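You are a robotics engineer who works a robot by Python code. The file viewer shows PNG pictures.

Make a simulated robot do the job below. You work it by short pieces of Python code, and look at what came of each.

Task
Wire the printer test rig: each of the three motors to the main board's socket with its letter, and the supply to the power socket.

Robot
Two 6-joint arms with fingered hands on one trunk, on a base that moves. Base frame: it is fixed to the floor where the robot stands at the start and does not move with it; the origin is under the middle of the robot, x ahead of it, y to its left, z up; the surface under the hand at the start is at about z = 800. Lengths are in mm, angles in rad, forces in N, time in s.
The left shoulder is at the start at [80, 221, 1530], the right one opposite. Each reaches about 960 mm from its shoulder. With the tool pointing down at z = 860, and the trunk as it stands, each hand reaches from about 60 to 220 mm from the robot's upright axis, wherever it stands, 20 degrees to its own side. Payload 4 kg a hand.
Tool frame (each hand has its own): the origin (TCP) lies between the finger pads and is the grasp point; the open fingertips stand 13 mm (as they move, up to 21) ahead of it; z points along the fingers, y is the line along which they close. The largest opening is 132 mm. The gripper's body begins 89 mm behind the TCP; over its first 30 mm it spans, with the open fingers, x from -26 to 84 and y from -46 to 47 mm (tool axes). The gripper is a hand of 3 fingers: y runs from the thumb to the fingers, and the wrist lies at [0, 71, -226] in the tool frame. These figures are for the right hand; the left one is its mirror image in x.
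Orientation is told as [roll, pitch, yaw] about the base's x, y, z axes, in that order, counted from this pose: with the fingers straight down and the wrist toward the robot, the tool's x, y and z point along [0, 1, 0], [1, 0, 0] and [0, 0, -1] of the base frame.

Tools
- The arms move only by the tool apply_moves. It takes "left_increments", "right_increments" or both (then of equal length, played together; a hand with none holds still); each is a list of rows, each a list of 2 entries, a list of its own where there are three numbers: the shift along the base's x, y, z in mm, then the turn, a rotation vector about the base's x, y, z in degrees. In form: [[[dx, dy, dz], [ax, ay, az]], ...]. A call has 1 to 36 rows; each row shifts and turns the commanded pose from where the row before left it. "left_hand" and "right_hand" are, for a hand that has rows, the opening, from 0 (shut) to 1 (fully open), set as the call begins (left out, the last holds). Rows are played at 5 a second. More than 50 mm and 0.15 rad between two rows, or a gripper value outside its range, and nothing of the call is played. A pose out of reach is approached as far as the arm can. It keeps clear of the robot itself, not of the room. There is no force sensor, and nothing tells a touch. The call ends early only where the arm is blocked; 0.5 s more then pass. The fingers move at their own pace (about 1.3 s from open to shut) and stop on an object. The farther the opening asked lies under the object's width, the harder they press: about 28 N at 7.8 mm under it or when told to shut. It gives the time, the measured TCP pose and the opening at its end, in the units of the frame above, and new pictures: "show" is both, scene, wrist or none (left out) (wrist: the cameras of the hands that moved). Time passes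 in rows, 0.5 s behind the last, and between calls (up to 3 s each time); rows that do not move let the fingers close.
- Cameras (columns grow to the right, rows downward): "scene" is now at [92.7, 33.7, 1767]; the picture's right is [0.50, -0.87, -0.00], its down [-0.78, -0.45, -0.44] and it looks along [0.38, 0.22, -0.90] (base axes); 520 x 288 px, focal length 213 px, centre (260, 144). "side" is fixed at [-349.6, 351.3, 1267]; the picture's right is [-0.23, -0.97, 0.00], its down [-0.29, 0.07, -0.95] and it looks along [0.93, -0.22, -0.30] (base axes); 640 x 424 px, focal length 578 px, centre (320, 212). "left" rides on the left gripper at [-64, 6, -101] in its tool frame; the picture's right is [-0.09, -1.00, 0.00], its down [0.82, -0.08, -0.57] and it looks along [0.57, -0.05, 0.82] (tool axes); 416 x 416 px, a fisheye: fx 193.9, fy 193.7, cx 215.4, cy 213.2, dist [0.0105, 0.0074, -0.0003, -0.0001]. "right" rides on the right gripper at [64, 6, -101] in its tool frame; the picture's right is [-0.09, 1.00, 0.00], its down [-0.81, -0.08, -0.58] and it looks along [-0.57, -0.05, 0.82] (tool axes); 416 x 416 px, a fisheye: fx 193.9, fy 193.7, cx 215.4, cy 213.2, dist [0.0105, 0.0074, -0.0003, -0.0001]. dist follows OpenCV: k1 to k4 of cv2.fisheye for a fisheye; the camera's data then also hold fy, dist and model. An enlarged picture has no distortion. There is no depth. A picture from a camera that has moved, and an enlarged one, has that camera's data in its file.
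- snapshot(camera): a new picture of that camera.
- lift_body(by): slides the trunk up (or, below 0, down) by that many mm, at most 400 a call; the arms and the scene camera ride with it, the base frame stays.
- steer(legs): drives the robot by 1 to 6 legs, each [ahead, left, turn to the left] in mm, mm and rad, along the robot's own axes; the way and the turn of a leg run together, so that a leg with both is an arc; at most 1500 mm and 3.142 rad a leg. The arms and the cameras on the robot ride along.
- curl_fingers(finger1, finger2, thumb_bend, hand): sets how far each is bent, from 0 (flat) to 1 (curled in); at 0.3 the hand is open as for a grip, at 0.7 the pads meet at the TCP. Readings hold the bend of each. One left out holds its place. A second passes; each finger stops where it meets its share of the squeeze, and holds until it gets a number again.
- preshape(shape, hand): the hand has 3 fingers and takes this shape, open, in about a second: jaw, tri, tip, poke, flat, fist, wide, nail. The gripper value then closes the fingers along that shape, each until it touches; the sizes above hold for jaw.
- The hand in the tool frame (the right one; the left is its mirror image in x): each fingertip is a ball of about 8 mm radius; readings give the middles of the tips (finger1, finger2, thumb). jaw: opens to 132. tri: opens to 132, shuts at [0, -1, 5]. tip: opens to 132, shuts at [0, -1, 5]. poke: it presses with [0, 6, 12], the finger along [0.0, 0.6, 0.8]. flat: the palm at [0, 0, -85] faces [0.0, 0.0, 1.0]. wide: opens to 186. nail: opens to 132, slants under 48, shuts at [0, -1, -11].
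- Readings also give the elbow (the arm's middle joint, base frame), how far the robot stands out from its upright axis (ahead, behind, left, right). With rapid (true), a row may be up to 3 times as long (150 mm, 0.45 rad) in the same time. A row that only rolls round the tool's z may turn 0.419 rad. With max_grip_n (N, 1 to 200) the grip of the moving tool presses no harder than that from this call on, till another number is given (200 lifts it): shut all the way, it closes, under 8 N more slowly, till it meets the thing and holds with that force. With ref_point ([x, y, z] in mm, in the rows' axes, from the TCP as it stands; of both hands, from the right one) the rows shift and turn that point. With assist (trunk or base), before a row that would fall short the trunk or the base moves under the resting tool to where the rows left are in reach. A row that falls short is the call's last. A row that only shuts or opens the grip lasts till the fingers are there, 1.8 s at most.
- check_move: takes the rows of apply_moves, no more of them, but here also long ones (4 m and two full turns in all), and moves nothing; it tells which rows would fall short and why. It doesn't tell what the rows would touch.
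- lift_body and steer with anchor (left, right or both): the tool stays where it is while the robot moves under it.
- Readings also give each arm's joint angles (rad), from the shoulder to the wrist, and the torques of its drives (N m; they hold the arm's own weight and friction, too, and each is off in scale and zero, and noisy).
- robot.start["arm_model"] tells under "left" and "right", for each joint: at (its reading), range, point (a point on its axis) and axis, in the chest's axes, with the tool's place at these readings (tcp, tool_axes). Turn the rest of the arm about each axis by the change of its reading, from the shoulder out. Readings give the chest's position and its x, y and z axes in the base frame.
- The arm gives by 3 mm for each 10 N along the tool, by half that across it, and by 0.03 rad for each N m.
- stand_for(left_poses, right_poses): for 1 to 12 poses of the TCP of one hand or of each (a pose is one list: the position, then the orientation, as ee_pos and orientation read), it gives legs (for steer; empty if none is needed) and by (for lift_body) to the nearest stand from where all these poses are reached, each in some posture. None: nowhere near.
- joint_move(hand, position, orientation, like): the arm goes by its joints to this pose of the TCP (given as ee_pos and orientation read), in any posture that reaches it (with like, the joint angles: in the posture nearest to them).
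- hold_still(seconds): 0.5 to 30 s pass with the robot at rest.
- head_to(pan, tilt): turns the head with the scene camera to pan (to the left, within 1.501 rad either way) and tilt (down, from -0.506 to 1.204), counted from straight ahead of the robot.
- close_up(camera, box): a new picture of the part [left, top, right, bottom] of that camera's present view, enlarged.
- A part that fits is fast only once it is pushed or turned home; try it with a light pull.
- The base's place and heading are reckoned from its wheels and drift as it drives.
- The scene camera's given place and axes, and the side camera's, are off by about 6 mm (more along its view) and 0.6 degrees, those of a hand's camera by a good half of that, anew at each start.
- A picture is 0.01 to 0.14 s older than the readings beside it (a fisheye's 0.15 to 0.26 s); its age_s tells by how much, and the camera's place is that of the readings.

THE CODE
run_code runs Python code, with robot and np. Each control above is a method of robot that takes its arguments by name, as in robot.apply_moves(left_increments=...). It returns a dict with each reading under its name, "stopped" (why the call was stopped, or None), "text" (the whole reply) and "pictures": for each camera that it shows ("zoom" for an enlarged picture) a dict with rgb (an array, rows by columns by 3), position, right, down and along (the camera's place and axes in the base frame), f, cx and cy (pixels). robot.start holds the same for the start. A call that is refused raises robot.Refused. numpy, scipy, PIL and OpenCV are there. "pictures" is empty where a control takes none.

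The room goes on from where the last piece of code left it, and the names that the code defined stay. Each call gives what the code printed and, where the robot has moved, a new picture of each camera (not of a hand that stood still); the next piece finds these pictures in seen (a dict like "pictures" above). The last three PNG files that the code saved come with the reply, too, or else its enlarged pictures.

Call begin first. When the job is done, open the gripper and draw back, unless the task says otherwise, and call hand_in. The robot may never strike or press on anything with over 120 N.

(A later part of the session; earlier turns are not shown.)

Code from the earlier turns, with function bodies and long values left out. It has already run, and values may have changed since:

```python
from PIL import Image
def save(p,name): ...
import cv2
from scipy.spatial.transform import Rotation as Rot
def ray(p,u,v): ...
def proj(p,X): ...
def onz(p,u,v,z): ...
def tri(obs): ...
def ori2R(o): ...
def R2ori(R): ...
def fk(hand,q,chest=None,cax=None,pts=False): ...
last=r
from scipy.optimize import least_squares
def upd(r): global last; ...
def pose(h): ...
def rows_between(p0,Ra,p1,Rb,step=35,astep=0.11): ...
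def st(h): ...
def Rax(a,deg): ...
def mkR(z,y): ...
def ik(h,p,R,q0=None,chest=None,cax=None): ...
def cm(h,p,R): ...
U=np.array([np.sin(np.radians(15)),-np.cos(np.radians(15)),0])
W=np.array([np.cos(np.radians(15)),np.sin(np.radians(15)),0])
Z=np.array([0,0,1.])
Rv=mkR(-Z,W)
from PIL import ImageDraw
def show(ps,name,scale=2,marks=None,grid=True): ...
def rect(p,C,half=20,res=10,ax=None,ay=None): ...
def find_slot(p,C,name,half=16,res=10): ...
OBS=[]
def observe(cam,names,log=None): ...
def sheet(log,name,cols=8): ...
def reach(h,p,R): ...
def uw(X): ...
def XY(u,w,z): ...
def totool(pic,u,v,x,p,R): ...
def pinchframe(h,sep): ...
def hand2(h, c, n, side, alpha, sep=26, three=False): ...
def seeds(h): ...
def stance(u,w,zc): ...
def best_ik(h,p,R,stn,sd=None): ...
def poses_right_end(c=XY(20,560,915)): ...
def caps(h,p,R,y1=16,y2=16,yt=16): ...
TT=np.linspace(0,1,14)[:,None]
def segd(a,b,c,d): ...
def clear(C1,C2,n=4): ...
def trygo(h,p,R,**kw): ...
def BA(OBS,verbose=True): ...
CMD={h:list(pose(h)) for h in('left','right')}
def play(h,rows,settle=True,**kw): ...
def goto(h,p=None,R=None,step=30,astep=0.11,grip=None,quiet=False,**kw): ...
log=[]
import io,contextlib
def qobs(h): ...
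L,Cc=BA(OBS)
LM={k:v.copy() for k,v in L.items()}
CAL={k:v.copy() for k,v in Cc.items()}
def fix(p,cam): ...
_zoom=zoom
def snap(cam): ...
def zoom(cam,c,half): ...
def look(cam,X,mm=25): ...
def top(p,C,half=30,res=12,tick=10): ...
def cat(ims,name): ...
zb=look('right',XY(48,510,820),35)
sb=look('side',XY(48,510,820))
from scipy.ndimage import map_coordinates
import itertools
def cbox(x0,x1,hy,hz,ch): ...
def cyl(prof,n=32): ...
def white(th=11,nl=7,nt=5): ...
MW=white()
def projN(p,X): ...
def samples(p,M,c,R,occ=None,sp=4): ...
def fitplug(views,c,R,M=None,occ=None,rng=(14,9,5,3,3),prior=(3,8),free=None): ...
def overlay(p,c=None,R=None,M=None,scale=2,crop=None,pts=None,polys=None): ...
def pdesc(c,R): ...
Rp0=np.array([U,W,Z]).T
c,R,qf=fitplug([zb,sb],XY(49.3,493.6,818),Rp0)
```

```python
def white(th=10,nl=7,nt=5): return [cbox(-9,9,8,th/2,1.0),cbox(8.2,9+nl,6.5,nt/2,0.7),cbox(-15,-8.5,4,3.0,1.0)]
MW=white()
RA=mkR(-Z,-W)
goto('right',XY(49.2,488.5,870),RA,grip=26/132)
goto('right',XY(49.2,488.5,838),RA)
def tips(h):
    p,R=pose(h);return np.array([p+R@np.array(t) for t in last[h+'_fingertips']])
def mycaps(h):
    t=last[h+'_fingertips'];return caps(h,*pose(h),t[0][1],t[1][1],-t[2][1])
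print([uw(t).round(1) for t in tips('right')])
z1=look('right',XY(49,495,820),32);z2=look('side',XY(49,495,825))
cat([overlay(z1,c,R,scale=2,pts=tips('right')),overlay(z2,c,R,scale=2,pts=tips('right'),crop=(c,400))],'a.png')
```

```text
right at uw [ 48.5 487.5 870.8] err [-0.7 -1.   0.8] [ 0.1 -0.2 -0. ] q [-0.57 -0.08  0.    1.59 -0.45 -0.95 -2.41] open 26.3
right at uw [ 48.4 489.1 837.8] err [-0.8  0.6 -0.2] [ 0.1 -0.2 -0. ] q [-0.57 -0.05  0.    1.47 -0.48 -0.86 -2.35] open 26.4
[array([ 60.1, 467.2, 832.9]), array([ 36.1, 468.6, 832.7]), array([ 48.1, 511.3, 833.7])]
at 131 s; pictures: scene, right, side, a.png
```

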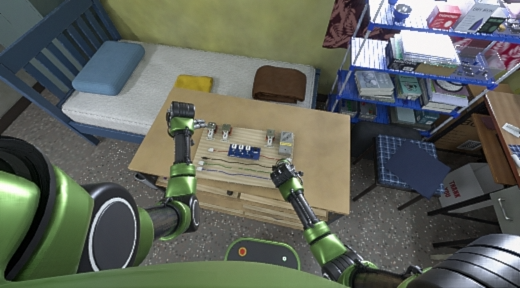

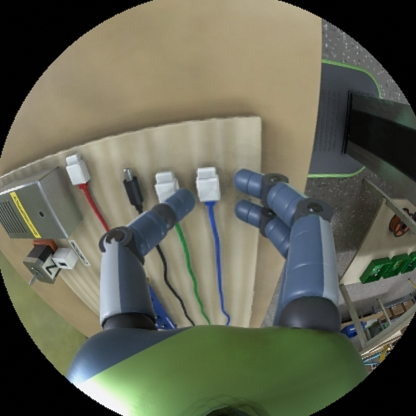

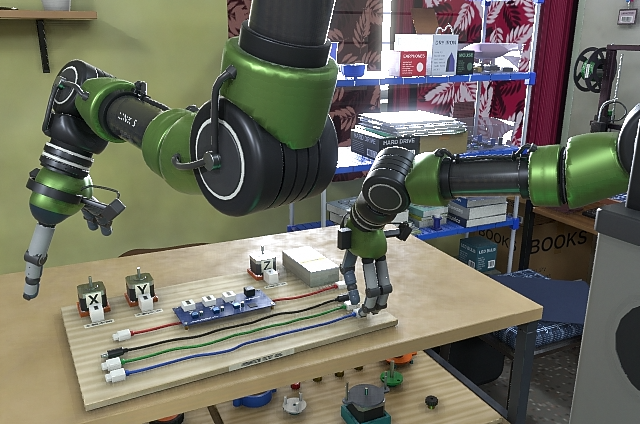

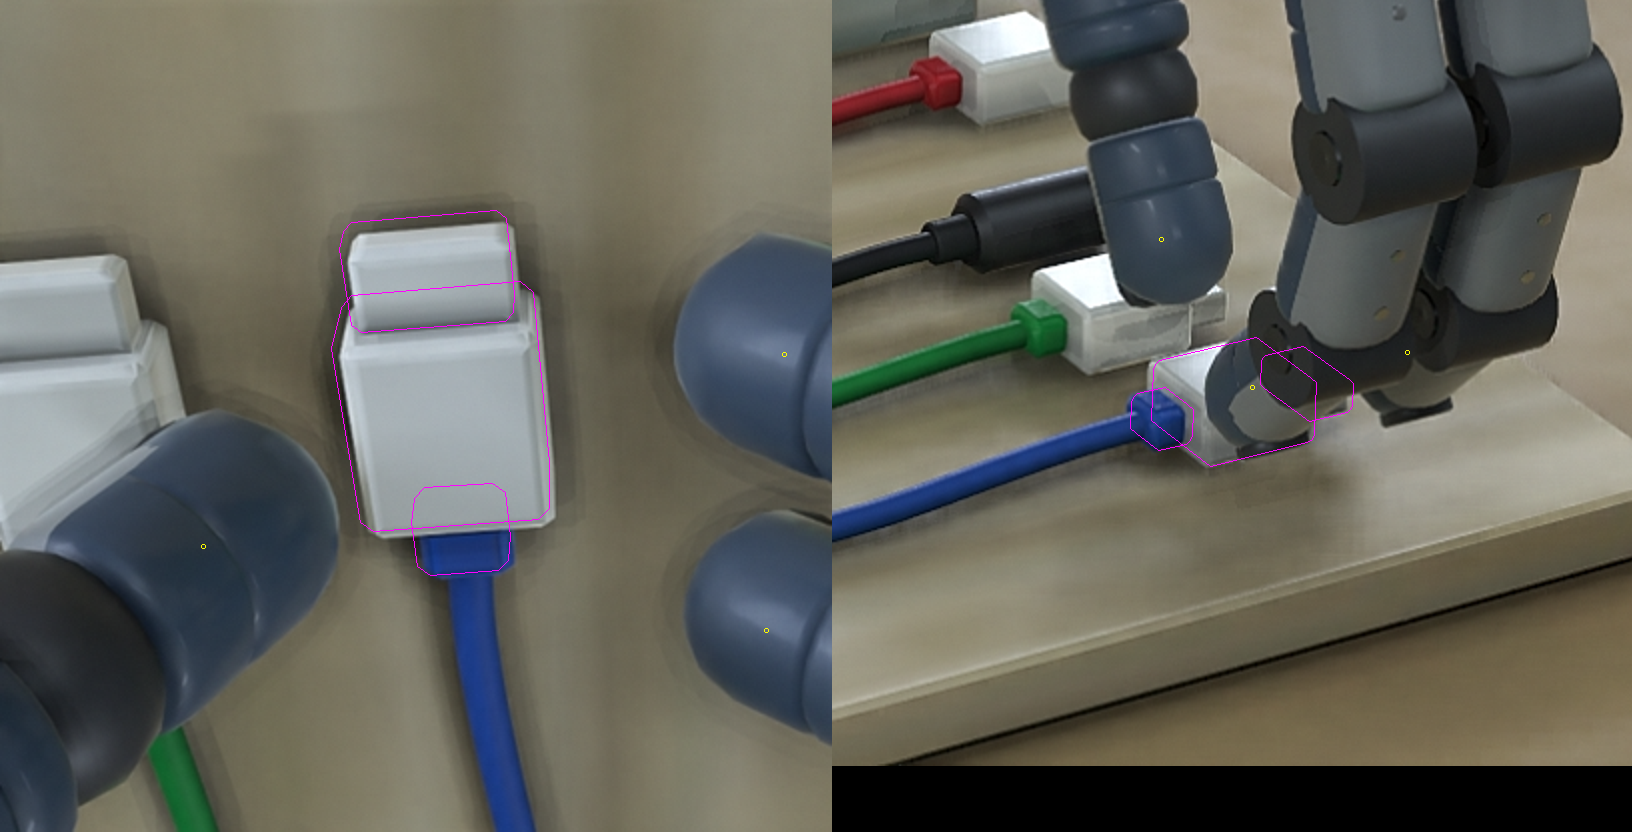

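```python
goto('right',XY(49.6,488.0,825.5),RA,step=4)
z1=look('right',XY(49,495,820),32)
play('right',[[[0,0,0],[0,0,0]]]*2,right_hand=0.0,max_grip_n=15)
print(last['right_fingertips'],last['right_opening'],last['right_bend'],uw(pose('right')[0]))
z2=look('right',XY(49,490,820),32);z3=look('side',XY(49,495,825))
cat([overlay(z1,scale=1.3),overlay(z2,scale=1.3,pts=tips('right')),overlay(z3,scale=2,crop=(c,270))],'a.png')
```

```text
right at uw [ 50. 488. 827.] err [ 0.4 -0.   1.5] [ 0.  -0.1 -0. ] q [-0.57 -0.04  0.    1.43 -0.5  -0.83 -2.33] open 26.5
[[12.2, 15.2, 4.8], [-11.9, 14.0, 4.3], [-0.1, -12.8, 2.2]] 12.0 [0.66, 0.66, 0.67] [ 49.733 487.748 827.   ]
at 135 s; pictures: scene, right, side, a.png
```

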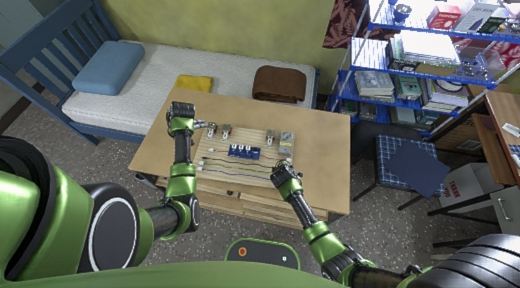

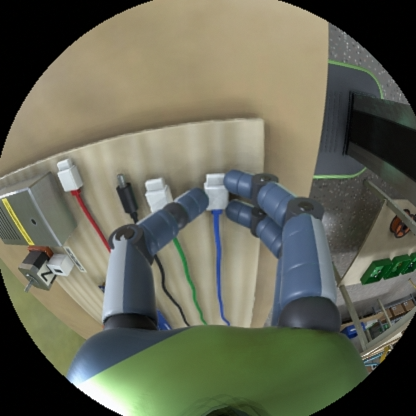

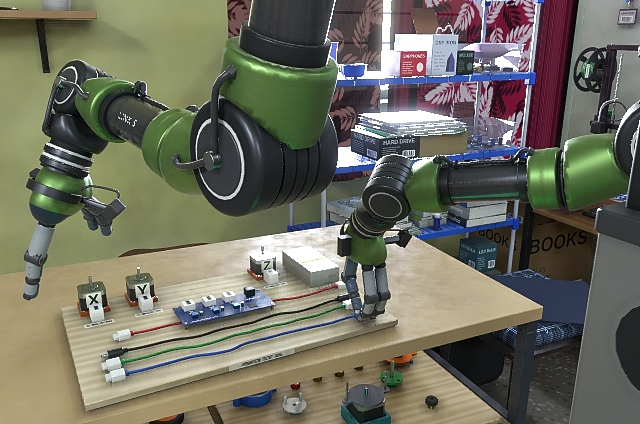

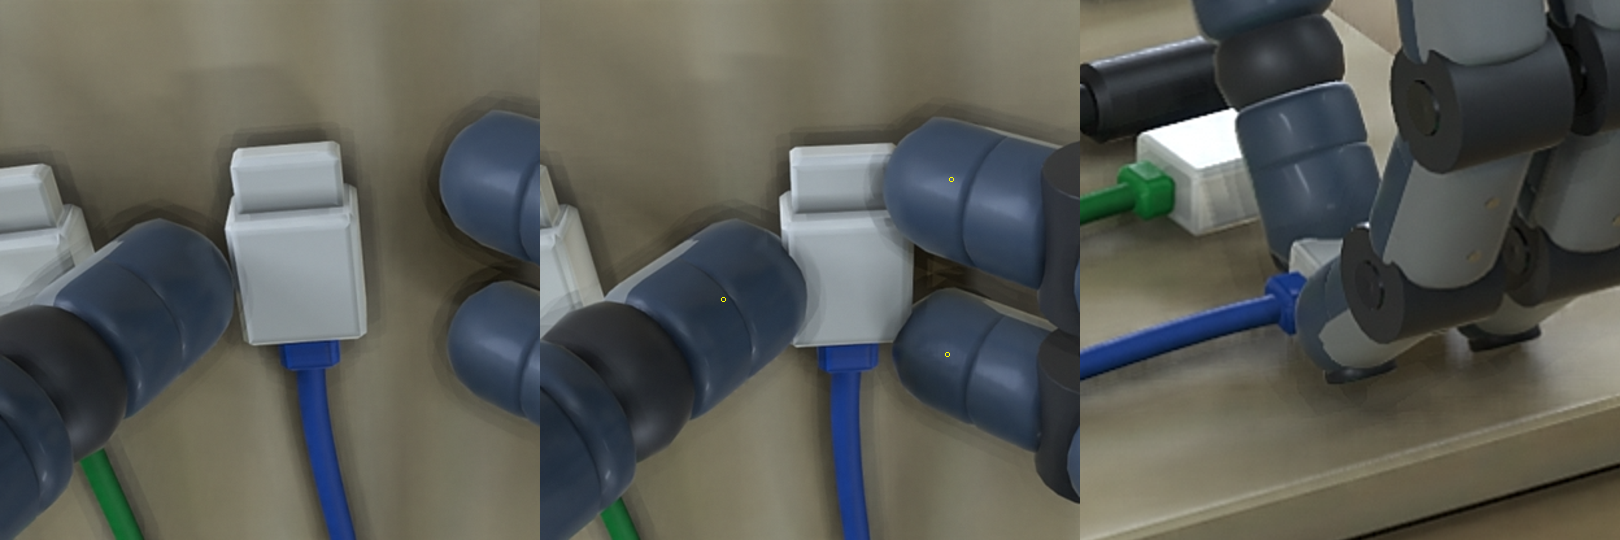

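```python
goto('right',CMD['right'][0]+[0,0,16],step=4)
print(last['right_fingertips'],last['right_opening'],last['right_bend'])
pc=pose('right')[0]-9*Z
z2=look('right',pc,32);z3=look('side',pc)
cat([overlay(z2,scale=1.5,pts=tips('right')),overlay(z3,scale=2,crop=(pc,310))],'a.png')
```

```text
right at uw [ 50.1 487.7 842.4] err [ 0.5 -0.3  0.9] [ 0.1 -0.2 -0. ] q [-0.57 -0.06  0.    1.49 -0.48 -0.87 -2.36] open 12.0
[[11.8, 13.4, 5.2], [-11.9, 14.0, 4.3], [-0.1, -12.8, 2.2]] 12.0 [0.66, 0.66, 0.67]
at 137 s; pictures: scene, right, side, a.png
```

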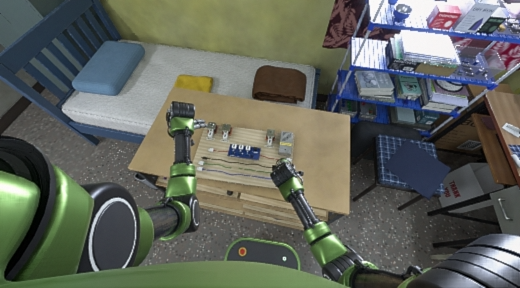

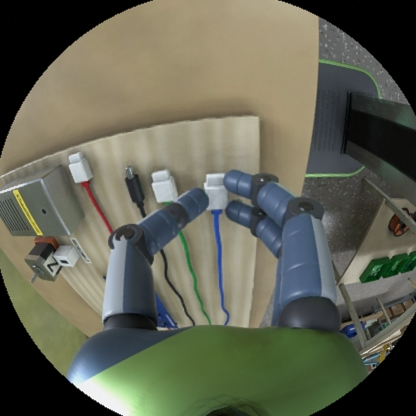

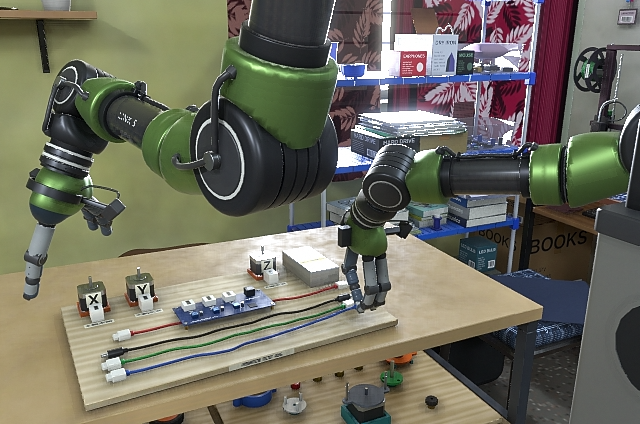

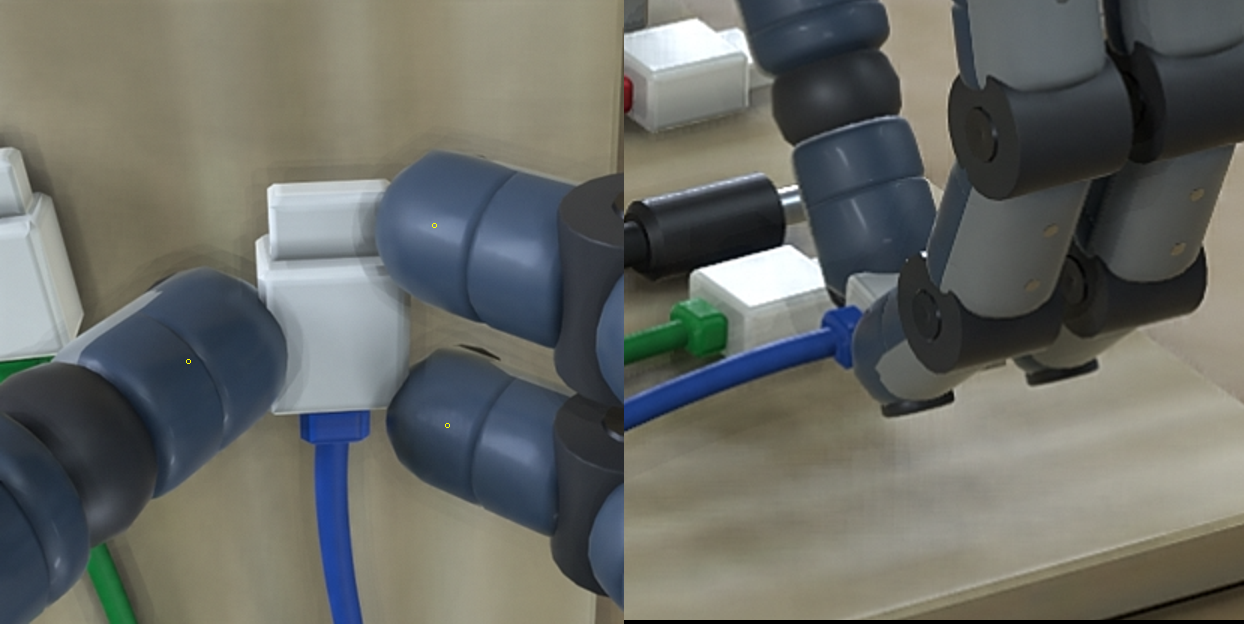

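```python
c,R,qf=fitplug([z2],pose('right')[0]-10*Z,Rp0,occ=mycaps('right'));print(pdesc(c,R),qf)
def intool(h,c,R):
    p,Rt=pose(h);return Rt.T@(c-p),Rt.T@R
def inworld(h,g,cmd=False):
    p,Rt=CMD[h] if cmd else pose(h);return p+Rt@g[0],Rt@g[1]
G1=intool('right',c,R);print(G1)
im0=overlay(z2,c,R,scale=1.5)
goto('right',XY(30,500,880),RA,step=12)
n=(U-Z)/2**.5;b=(U+Z)/2**.5
goto('right',XY(0,520,905),mkR(-b,-W),step=12,astep=0.08)
c,R=inworld('right',G1)
z2=look('right',c,32);z3=look('side',c,70)
cat([im0,overlay(z2,c,R,scale=1.5)],'a.png');overlay(z3,c,R,scale=2).save('b.png')
```

```text
c [ 48.4 485.6 831.6] n [ 0.997 -0.07   0.019] a [0.068 0.994 0.086] b [-0.025 -0.084  0.996] (54, 0.19, 0.96)
(array([-1.73 ,  2.138, 10.77 ]), array([[ 0.997,  0.068, -0.025],
       [ 0.07 , -0.994,  0.08 ],
       [-0.019, -0.082, -0.996]]))
right at uw [ 30.8 498.4 879.6] err [ 0.8 -1.6 -0.4] [ 0.1 -0.2 -0. ] q [-0.6  -0.02  0.    1.57 -0.46 -0.98 -2.39] open 11.6
right at uw [ -0.5 520.2 906.2] err [-0.5  0.2  1.2] [-0.4  0.  -0.1] q [-0.24 -0.09  0.    1.52  0.7  -0.6  -3.01] open 11.6
at 142 s; pictures: scene, right, side, a.png, b.png
```

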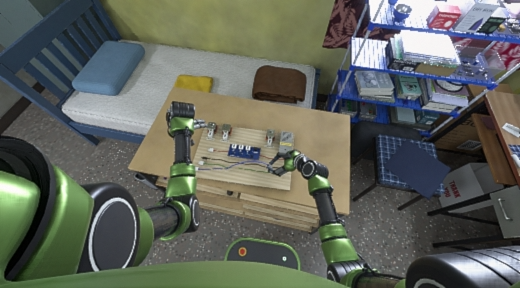

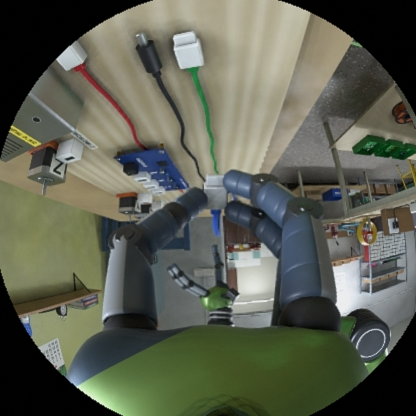

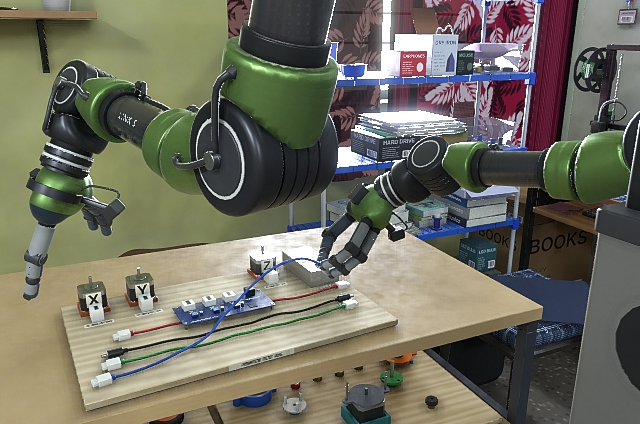

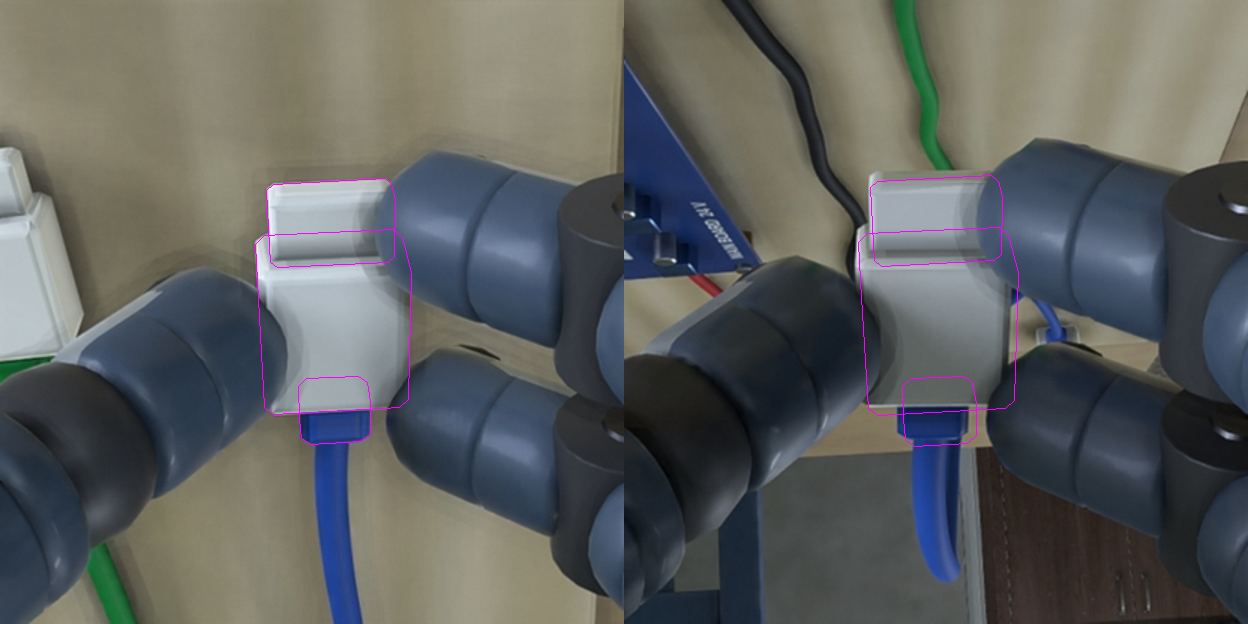

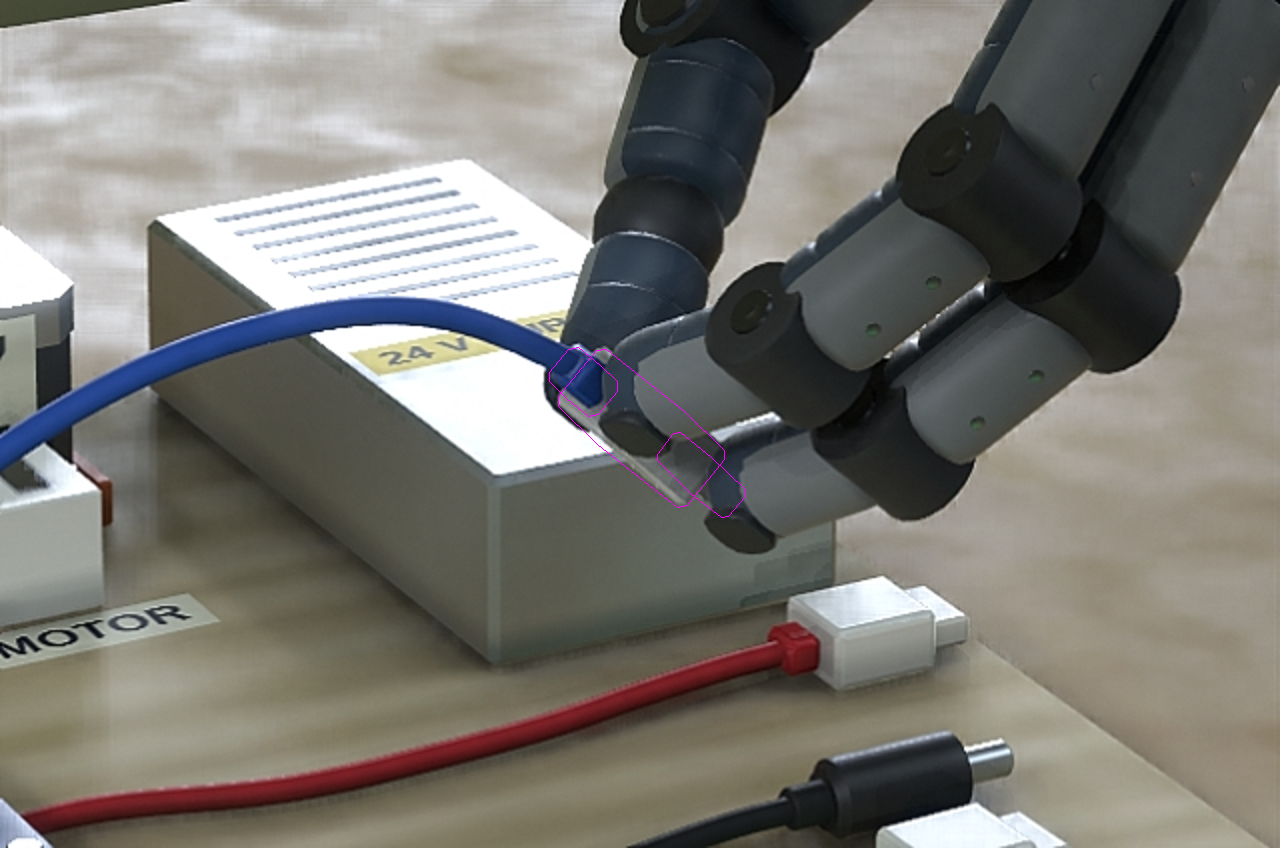

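```python
c,R,qf=fitplug([z2],c,R,occ=mycaps('right'));print(pdesc(c,R),qf)
G1=intool('right',c,R);print(G1[0],last['right_fingertips'])
C1=mycaps('right')
for al in(20,30,40):
  for s in(0,2,4):
   for da in(0,1.5):
    p2,R2=hand2('left',c-s*R[:,0]-da*R[:,1],R[:,0],-R[:,1],al)
    print(al,s,da,clear(C1,caps('left',p2,R2,11.5,74,12),3),clear(C1,caps('left',p2,R2,20,74,20),2))
```

```text
c [ -9.7 518.7 899.4] n [ 0.765 -0.096 -0.637] a [ 0.094  0.995 -0.037] b [ 0.637 -0.032  0.77 ] (51, 0.12, 0.86)
[-1.741  1.532 11.306] [[11.8, 13.4, 5.2], [-12.0, 13.4, 3.6], [0.2, -12.9, 4.1]]
20 0 0 [(-0.1, 't2', 'f12'), (0.2, 't0', 'f22'), (0.4, 'f22', 'f12')] [(0.2, 't0', 'f22'), (1.5, 't2', 'f12')]
20 0 1.5 [(-0.7, 'f22', 'f12'), (0.3, 't0', 'f22'), (1.3, 't2', 'f12')] [(0.3, 't0', 'f22'), (2.6, 't2', 'f12')]
20 2 0 [(-0.3, 'f22', 'f12'), (0.1, 't2', 'f12'), (2.2, 't0', 'f22')] [(1.8, 't2', 'f12'), (2.2, 't0', 'f22')]
20 2 1.5 [(-1.5, 'f22', 'f12'), (1.5, 't2', 'f12'), (2.3, 't0', 'f22')] [(2.3, 't0', 'f22'), (2.9, 't2', 'f12')]
20 4 0 [(-1.0, 'f22', 'f12'), (0.6, 't2', 'f12'), (4.2, 't0', 'f22')] [(2.4, 't2', 'f12'), (4.2, 't0', 'f22')]
20 4 1.5 [(-2.3, 'f22', 'f12'), (1.9, 't2', 'f12'), (4.3, 't0', 'f22')] [(3.5, 't2', 'f12'), (4.3, 't0', 'f22')]
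30 0 0 [(-0.1, 't2', 'f12'), (0.1, 'f22', 'f12'), (4.1, 'f12', 'f12')] [(1.7, 't2', 'f12'), (6.1, 'f22', 'f12')]
30 0 1.5 [(-1.1, 'f22', 'f12'), (1.3, 't2', 'f12'), (3.3, 'f12', 'f12')] [(2.9, 't2', 'f12'), (4.9, 'f22', 'f12')]
30 2 0 [(-0.6, 'f22', 'f12'), (0.1, 't2', 'f12'), (5.6, 'f12', 'f12')] [(2.2, 't2', 'f12'), (5.7, 'f22', 'f12')]
30 2 1.5 [(-1.8, 'f22', 'f12'), (1.5, 't2', 'f12'), (4.8, 'f22', 'f11')] [(3.3, 't2', 'f12'), (4.5, 'f22', 'f12')]
30 4 0 [(-1.1, 'f22', 'f12'), (0.6, 't2', 'f12'), (6.8, 'f22', 'f11')] [(2.8, 't2', 'f12'), (5.3, 'f22', 'f12')]
30 4 1.5 [(-2.3, 'f22', 'f12'), (1.9, 't2', 'f12'), (5.9, 'f22', 'f11')] [(3.9, 't2', 'f12'), (4.1, 'f22', 'f12')]
40 0 0 [(-0.5, 'f22', 'f12'), (-0.1, 't2', 'f12'), (2.8, 'f22', 'f11')] [(2.1, 't2', 'f12'), (5.3, 'f22', 'f12')]
40 0 1.5 [(-1.6, 'f22', 'f12'), (1.2, 't2', 'f12'), (1.8, 'f22', 'f11')] [(3.3, 't2', 'f12'), (4.2, 'f22', 'f12')]
40 2 0 [(-0.9, 'f22', 'f12'), (0.1, 't2', 'f12'), (3.7, 'f22', 'f11')] [(2.6, 't2', 'f12'), (5.1, 'f22', 'f12')]
40 2 1.5 [(-2.1, 'f22', 'f12'), (1.4, 't2', 'f12'), (2.8, 'f22', 'f11')] [(3.7, 't2', 'f12'), (4.0, 'f22', 'f12')]
40 4 0 [(-1.3, 'f22', 'f12'), (0.5, 't2', 'f12'), (4.8, 'f22', 'f11')] [(3.3, 't2', 'f12'), (5.0, 'f22', 'f12')]
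40 4 1.5 [(-2.5, 'f22', 'f12'), (1.8, 't2', 'f12'), (3.9, 'f22', 'f11')] [(3.8, 'f22', 'f12'), (4.3, 't2', 'f12')]
at 142 s; pictures: none, as the robot has not moved
```

```python
def bend(y): return float(np.clip(0.7-(y-8)/165,0,1))
def curl(h,**kw):
    r=upd(robot.curl_fingers(hand=h,**kw));print(h,'tips',r[h+'_fingertips'],r[h+'_bend']);return r
p2,R2=hand2('left',c-2*R[:,0],R[:,0],-R[:,1],30)
pre=p2-45*R2[:,2]
curl('left',finger1=bend(20),thumb_bend=bend(20),finger2=0.3)
way=pre-60*R2[:,2]+[0,0,20]
print(uw(way),uw(pre),reach('left',way,R2)[1])
if trygo('left',way,R2): trygo('left',pre,R2,step=15)
print(clear(mycaps('right'),mycaps('left')))
zl=look('left',c,40);zr=look('right',c,40);zs=look('side',c,70)
cat([overlay(zl,c,R,scale=1.8,pts=tips('left')),overlay(zr,c,R,scale=1.8,pts=tips('left'))],'a.png');overlay(zs,c,R,scale=1.6).save('b.png')
```

```text
left tips [[-12.4, 25.4, 6.6], [11.5, 74.2, 4.9], [0.0, -23.1, 4.0]] [0.59, 0.3, 0.62]
[-92.009 478.642 982.876] [-49.448 503.517 928.674] every row is in reach
left fingertips at the last pose, as now bent (base frame): [[446.0, 192.0, 999.0], [485.0, 196.0, 1038.0], [429.0, 218.0, 961.0]]
left at uw [-91.8 478.5 981.6] err [ 0.2 -0.2 -1.3] [-0.1  0.1  0.1] q [ 0.06 -0.23  0.    1.95  0.28 -1.66 -0.99] open 30.1
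left at uw [-49.5 504.7 929. ] err [-0.   1.2  0.3] [-0.1  0.1  0.4] q [-0.08 -0.16  0.    1.73  0.27 -1.48 -0.9 ] open 30.1
[(20.6, 'f22', 'f12'), (21.2, 'f21', 'f12'), (29.3, 'f22', 't2'), (36.4, 'f21', 'f11')]
at 149 s; pictures: scene, left, side, a.png, b.png
```

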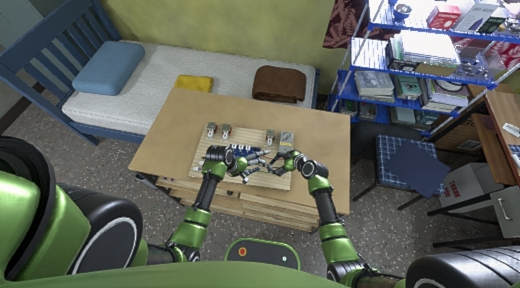

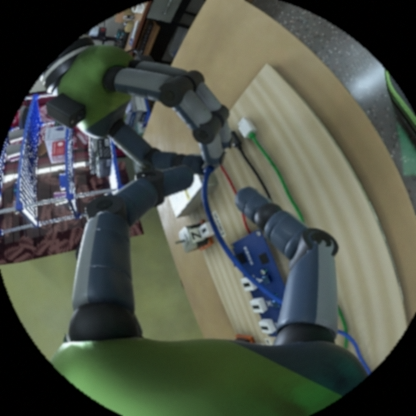

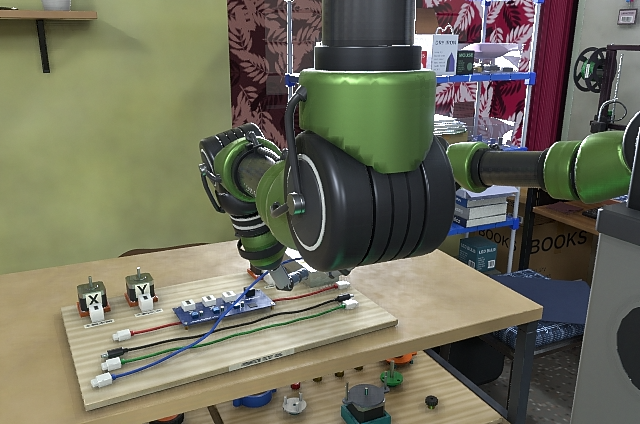

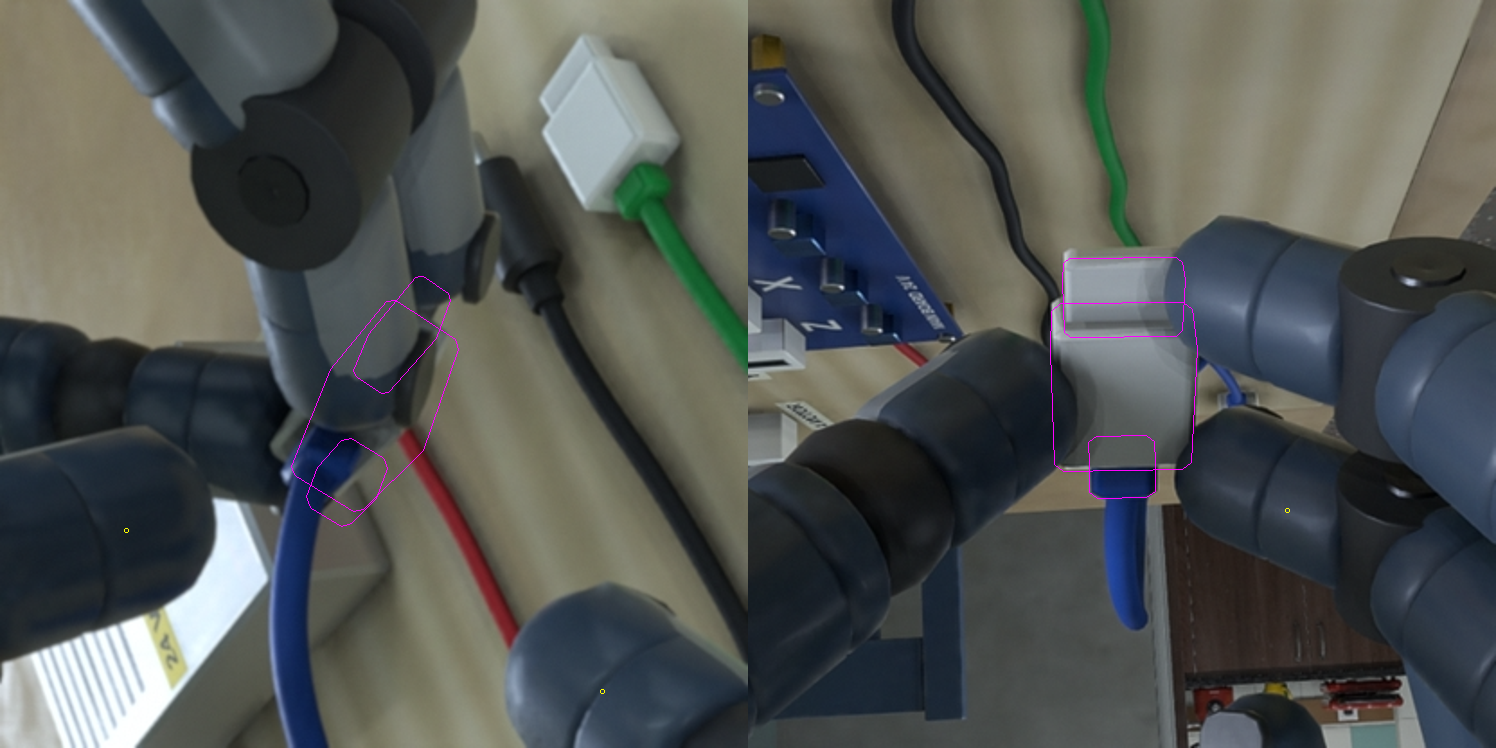

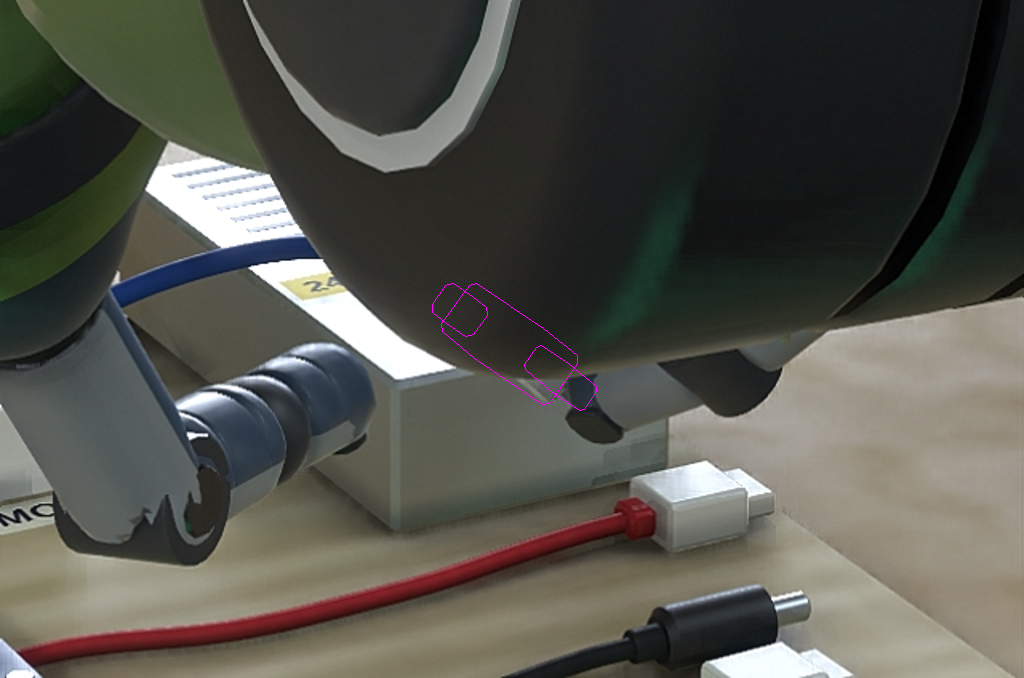

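```python
zl=look('left',c,22);zr=look('right',c,22)
occ=mycaps('right')+mycaps('left')
c1=c+2.5*R[:,2]+0.7*R[:,0]
c1,R1,qf=fitplug([zl,zr],c1,Rax(W,4)@R if False else R,occ=occ,rng=(14,12,9,5,3,3));print(pdesc(c1,R1),qf,intool('right',c1,R1))
cat([overlay(zl,c1,R1,scale=1.8,pts=tips('right')),overlay(zr,c1,R1,scale=1.8)],'a.png')
```

```text
c [ -6.1 518.2 900.4] n [ 0.789 -0.104 -0.605] a [ 0.101  0.994 -0.039] b [ 0.606 -0.03   0.795] (97, 0.63, 0.65) (array([-0.27 ,  2.067,  8.22 ]), array([[ 0.987,  0.096, -0.127],
       [ 0.101, -0.994,  0.031],
       [-0.124, -0.043, -0.991]]))
at 149 s; pictures: a.png
```

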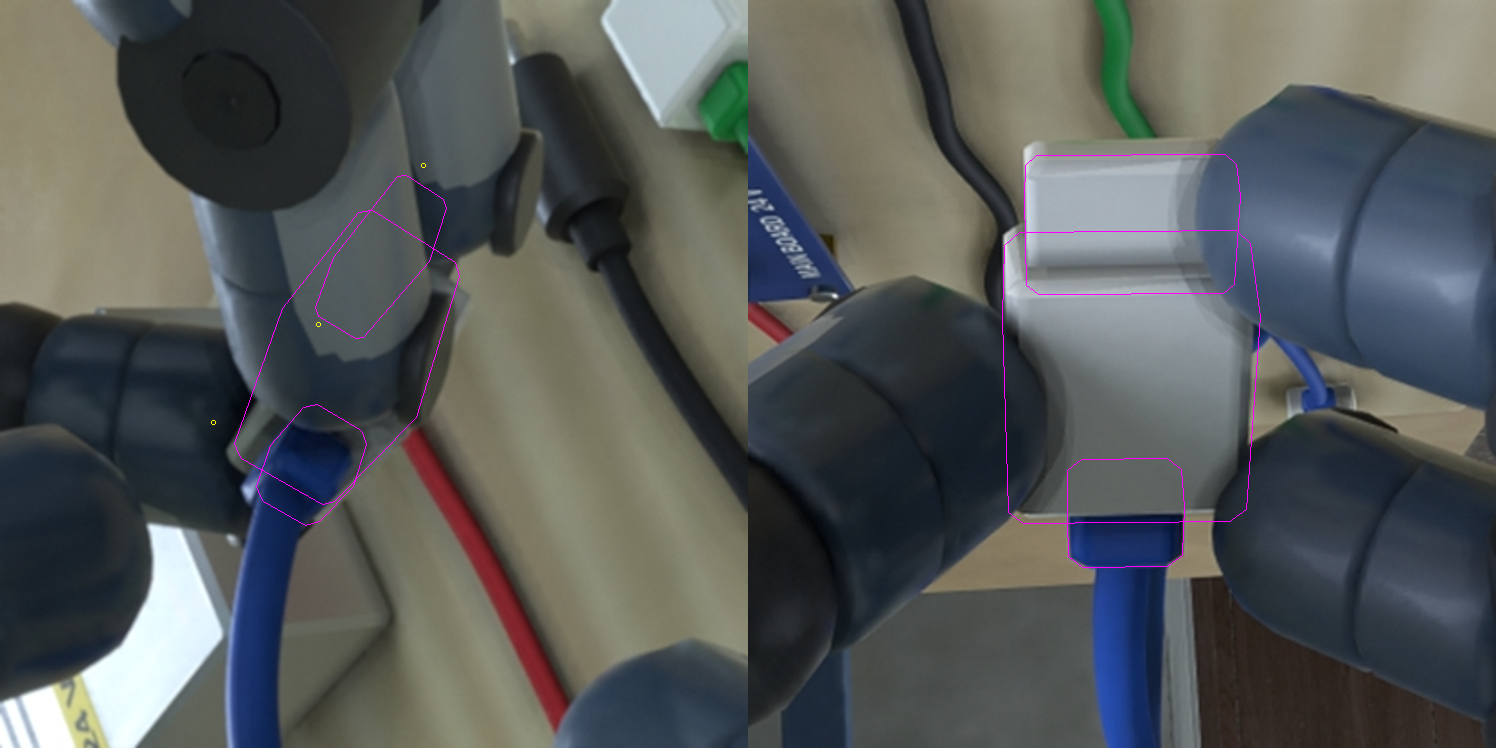

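```python
pr,Rr=pose('right')
c1,R1,qf=fitplug([zl,zr],pr+Rr@np.array([-0.3,2,8.8]),Rr@Rax([0,0,1],5.7)@np.diag([1,-1,-1.]),occ=occ,rng=(6,5,3,3));print(pdesc(c1,R1),qf,intool('right',c1,R1))
c,R=c1,R1
p2,R2=hand2('left',c-2*R[:,0],R[:,0],-R[:,1],30)
print(last['left_fingertips'])
goto('left',p2-15*R2[:,2],R2,step=10)
goto('left',p2,R2,step=4)
print(clear(mycaps('right'),mycaps('left')),last['right_fingertips'],last['left_fingertips'])
print('left tips in plug frame',[(R.T@(t-c)).round(1) for t in tips('left')])
zl=look('left',c,32);zr=look('right',c,32)
cat([overlay(zl,c,R,scale=1.8,pts=tips('left')),overlay(zr,c,R,scale=1.8,pts=tips('left'))],'a.png')
```

```text
c [ -6.3 518.2 899.8] n [ 0.742 -0.098 -0.663] a [ 0.116  0.993 -0.017] b [ 0.66  -0.064  0.748] (97, 0.48, 0.79) (array([0.036, 2.099, 8.825]), array([[ 0.994,  0.092, -0.056],
       [ 0.095, -0.993,  0.064],
       [-0.049, -0.069, -0.996]]))
[[-11.8, 20.5, 4.7], [11.5, 74.2, 4.9], [0.0, -23.1, 4.0]]
left at uw [-24.4 517.  912.5] err [ 0.1  1.5 -0. ] [-0.1 -0.   0. ] q [-0.16 -0.12  0.    1.65  0.23 -1.41 -0.86] open 30.1
left at uw [-14.4 523.2 901.9] err [-0.4  1.5 -1.9] [-0.3 -0.1 -0.2] q [-0.18 -0.09  0.    1.6   0.23 -1.38 -0.84] open 30.1
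[(1.6, 't2', 'f12'), (5.1, 't1', 'f12'), (6.0, 't0', 'f22'), (7.7, 'f22', 'f12')] [[11.8, 13.4, 5.2], [-12.0, 13.4, 3.6], [0.1, -12.8, 2.1]] [[-11.8, 20.5, 4.7], [11.5, 74.2, 4.9], [0.0, -23.1, 4.0]]
left tips in plug frame [array([-3.4,  5.5, 19.6]), array([-26.1,  44.9,  56.5]), array([  1. ,  -3.1, -24.5])]
at 153 s; pictures: scene, left, side, a.png
```

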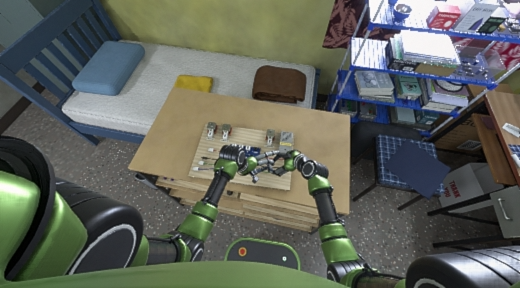

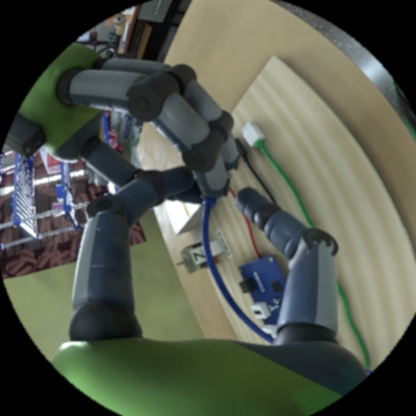

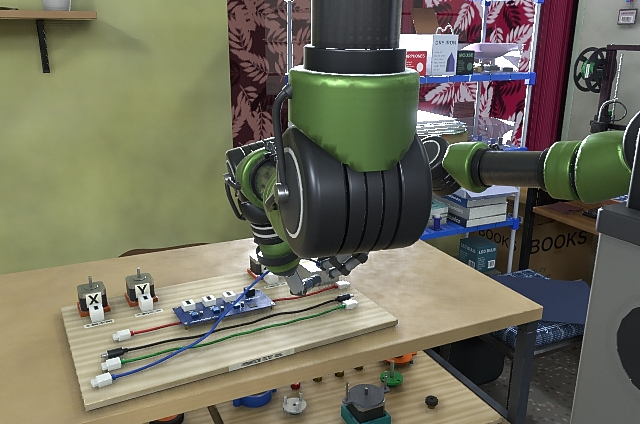

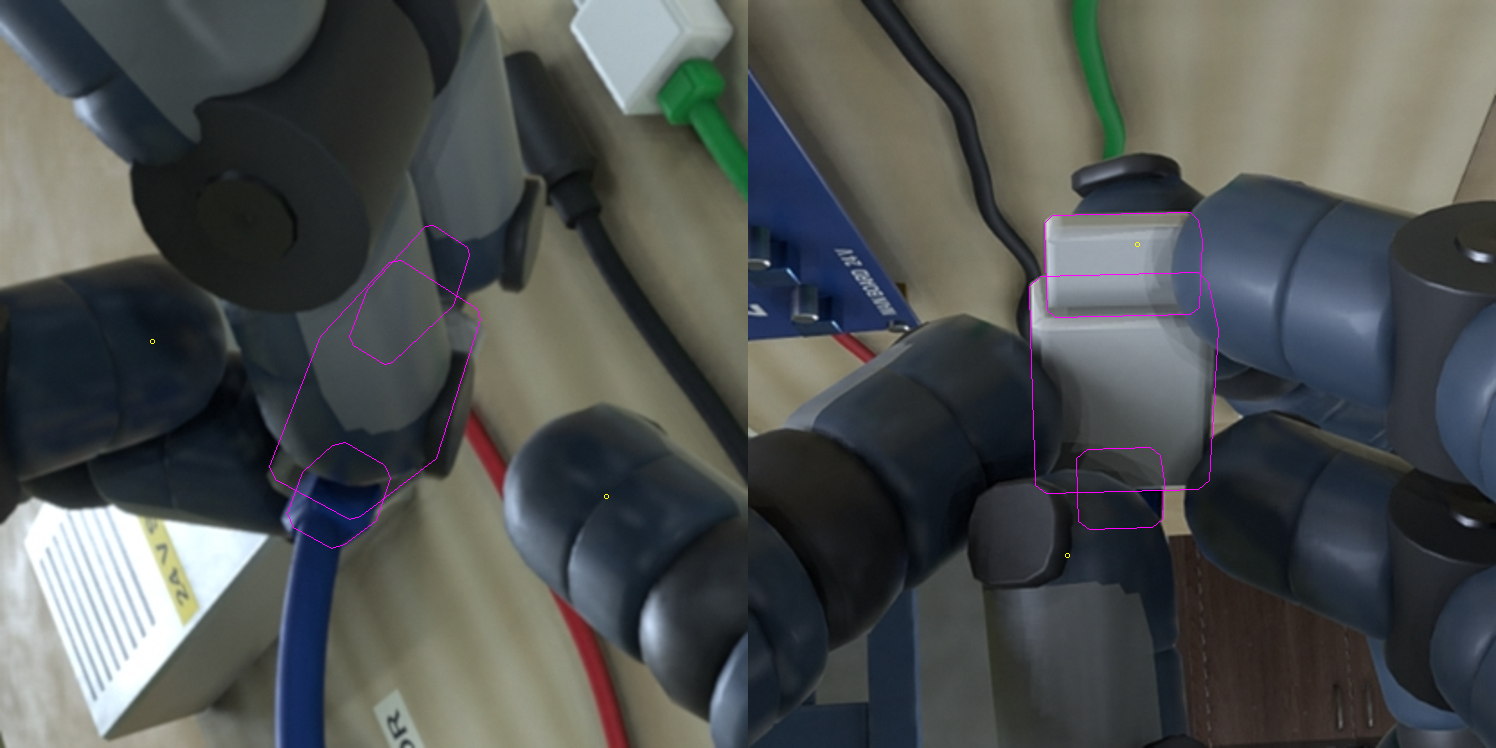

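```python
goto('left',p2+XY(0.2,-1.6,1.3),R2)
curl('left',finger1=0.655,thumb_bend=0.655)
print('left tips in plug frame',[(R.T@(t-c)).round(1) for t in tips('left')])
curl('left',finger1=0.74,thumb_bend=0.74)
upd(robot.hold_still(seconds=1.0))
print(last['left_fingertips'],last['left_bend'],last['right_fingertips'])
print('left tips in plug frame',[(R.T@(t-c)).round(1) for t in tips('left')])
zl=look('left',c,32);zr=look('right',c,32)
cat([overlay(zl,c,R,scale=1.8,pts=tips('left')),overlay(zr,c,R,scale=1.8,pts=tips('left'))],'a.png')
```

```text
left at uw [-13.7 521.7 905. ] err [ 0.1  1.6 -0.1] [-0.2 -0.1 -0.1] q [-0.19 -0.1   0.    1.61  0.23 -1.38 -0.83] open 30.1
left tips [[-12.2, 16.2, 4.2], [11.5, 74.2, 4.9], [0.5, -18.1, 3.6]] [0.65, 0.3, 0.65]
left tips in plug frame [array([-4.1,  1.9, 18.8]), array([-27.5,  43.5,  59.3]), array([ -2.1,  -2.3, -17.5])]
left tips [[-12.0, 10.6, 3.8], [11.5, 74.2, 4.9], [0.2, -8.2, 3.4]] [0.69, 0.3, 0.7]
[[-12.0, 10.6, 3.8], [11.5, 74.2, 4.9], [0.2, -8.2, 3.4]] [0.69, 0.3, 0.7] [[11.8, 13.4, 5.2], [-12.0, 13.4, 3.6], [0.0, -13.8, 3.6]]
left tips in plug frame [array([-2.4, -1.5, 12.3]), array([-26.6,  42.5,  57.8]), array([ -3.7,   0.1, -10. ])]
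at 158 s; pictures: scene, left, side, a.png
```

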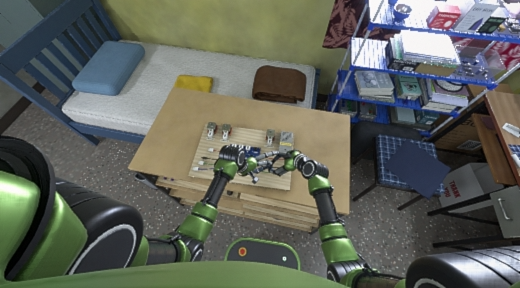

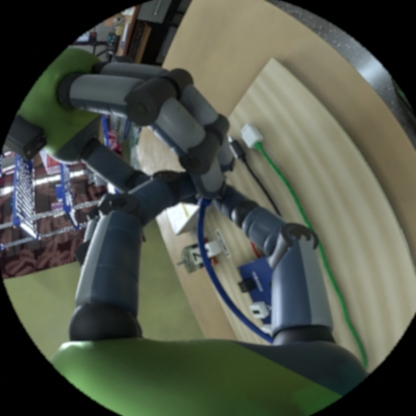

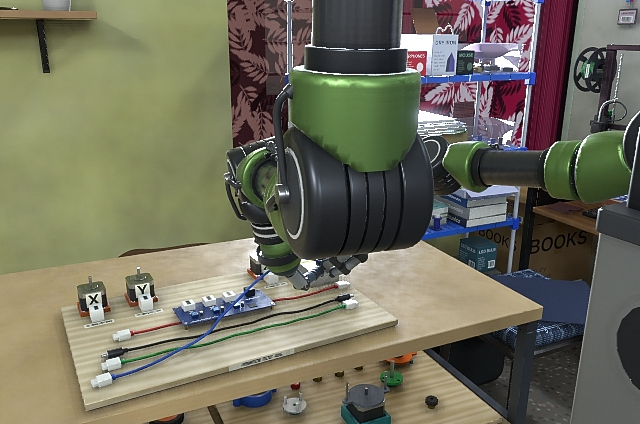

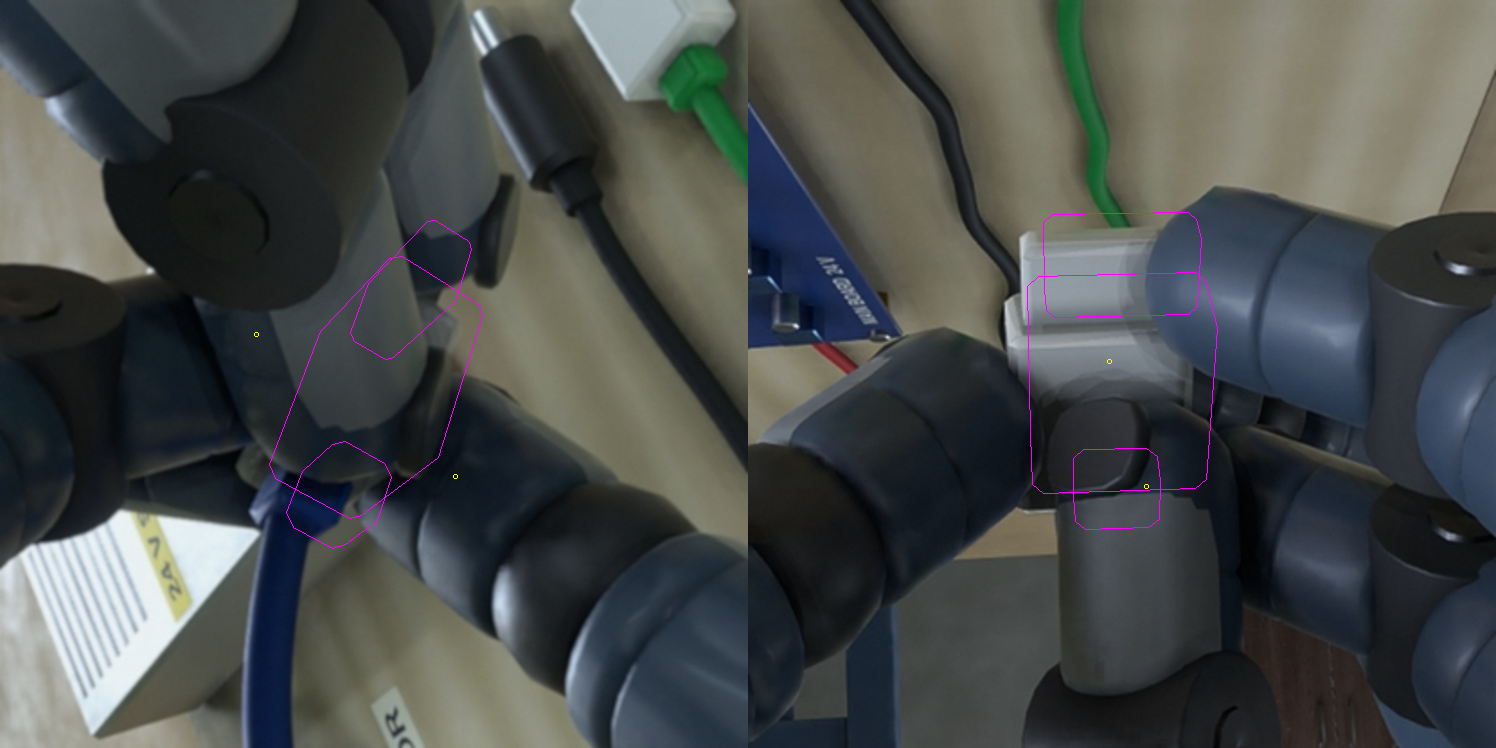

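```python
play('right',[[[0,0,0],[0,0,0]]]*2,right_hand=34/132)
print(last['left_fingertips'],last['left_bend'],last['right_fingertips'])
pr,Rr=CMD['right']
goto('right',pr-50*Rr[:,2]+10*Rr[:,0],step=12)
zl=look('left',c,26);zr=look('right',c,26)
cat([overlay(zl,c,R,scale=1.8,pts=tips('left')),overlay(zr,c,R,scale=1.8,pts=tips('left'))],'a.png')
print(last['left_fingertips'],last['left_bend'])
```

```text
[[-12.0, 10.6, 3.8], [11.5, 74.2, 4.9], [0.2, -7.4, 3.8]] [0.69, 0.3, 0.7] [[11.4, 25.2, 5.0], [-11.5, 25.0, 5.2], [0.4, -26.1, 3.9]]
right at uw [ 16.3 520.6 917.2] err [-26.1   0.6 -16.1] [-0.3  0.1 -0.6] q [-0.2  -0.11  0.    1.58  0.7  -0.65 -3.02] open 35.0
[[-12.0, 10.6, 3.8], [11.5, 74.2, 4.9], [0.2, -7.4, 3.8]] [0.69, 0.3, 0.7]
at 161 s; pictures: scene, right, side, a.png
```

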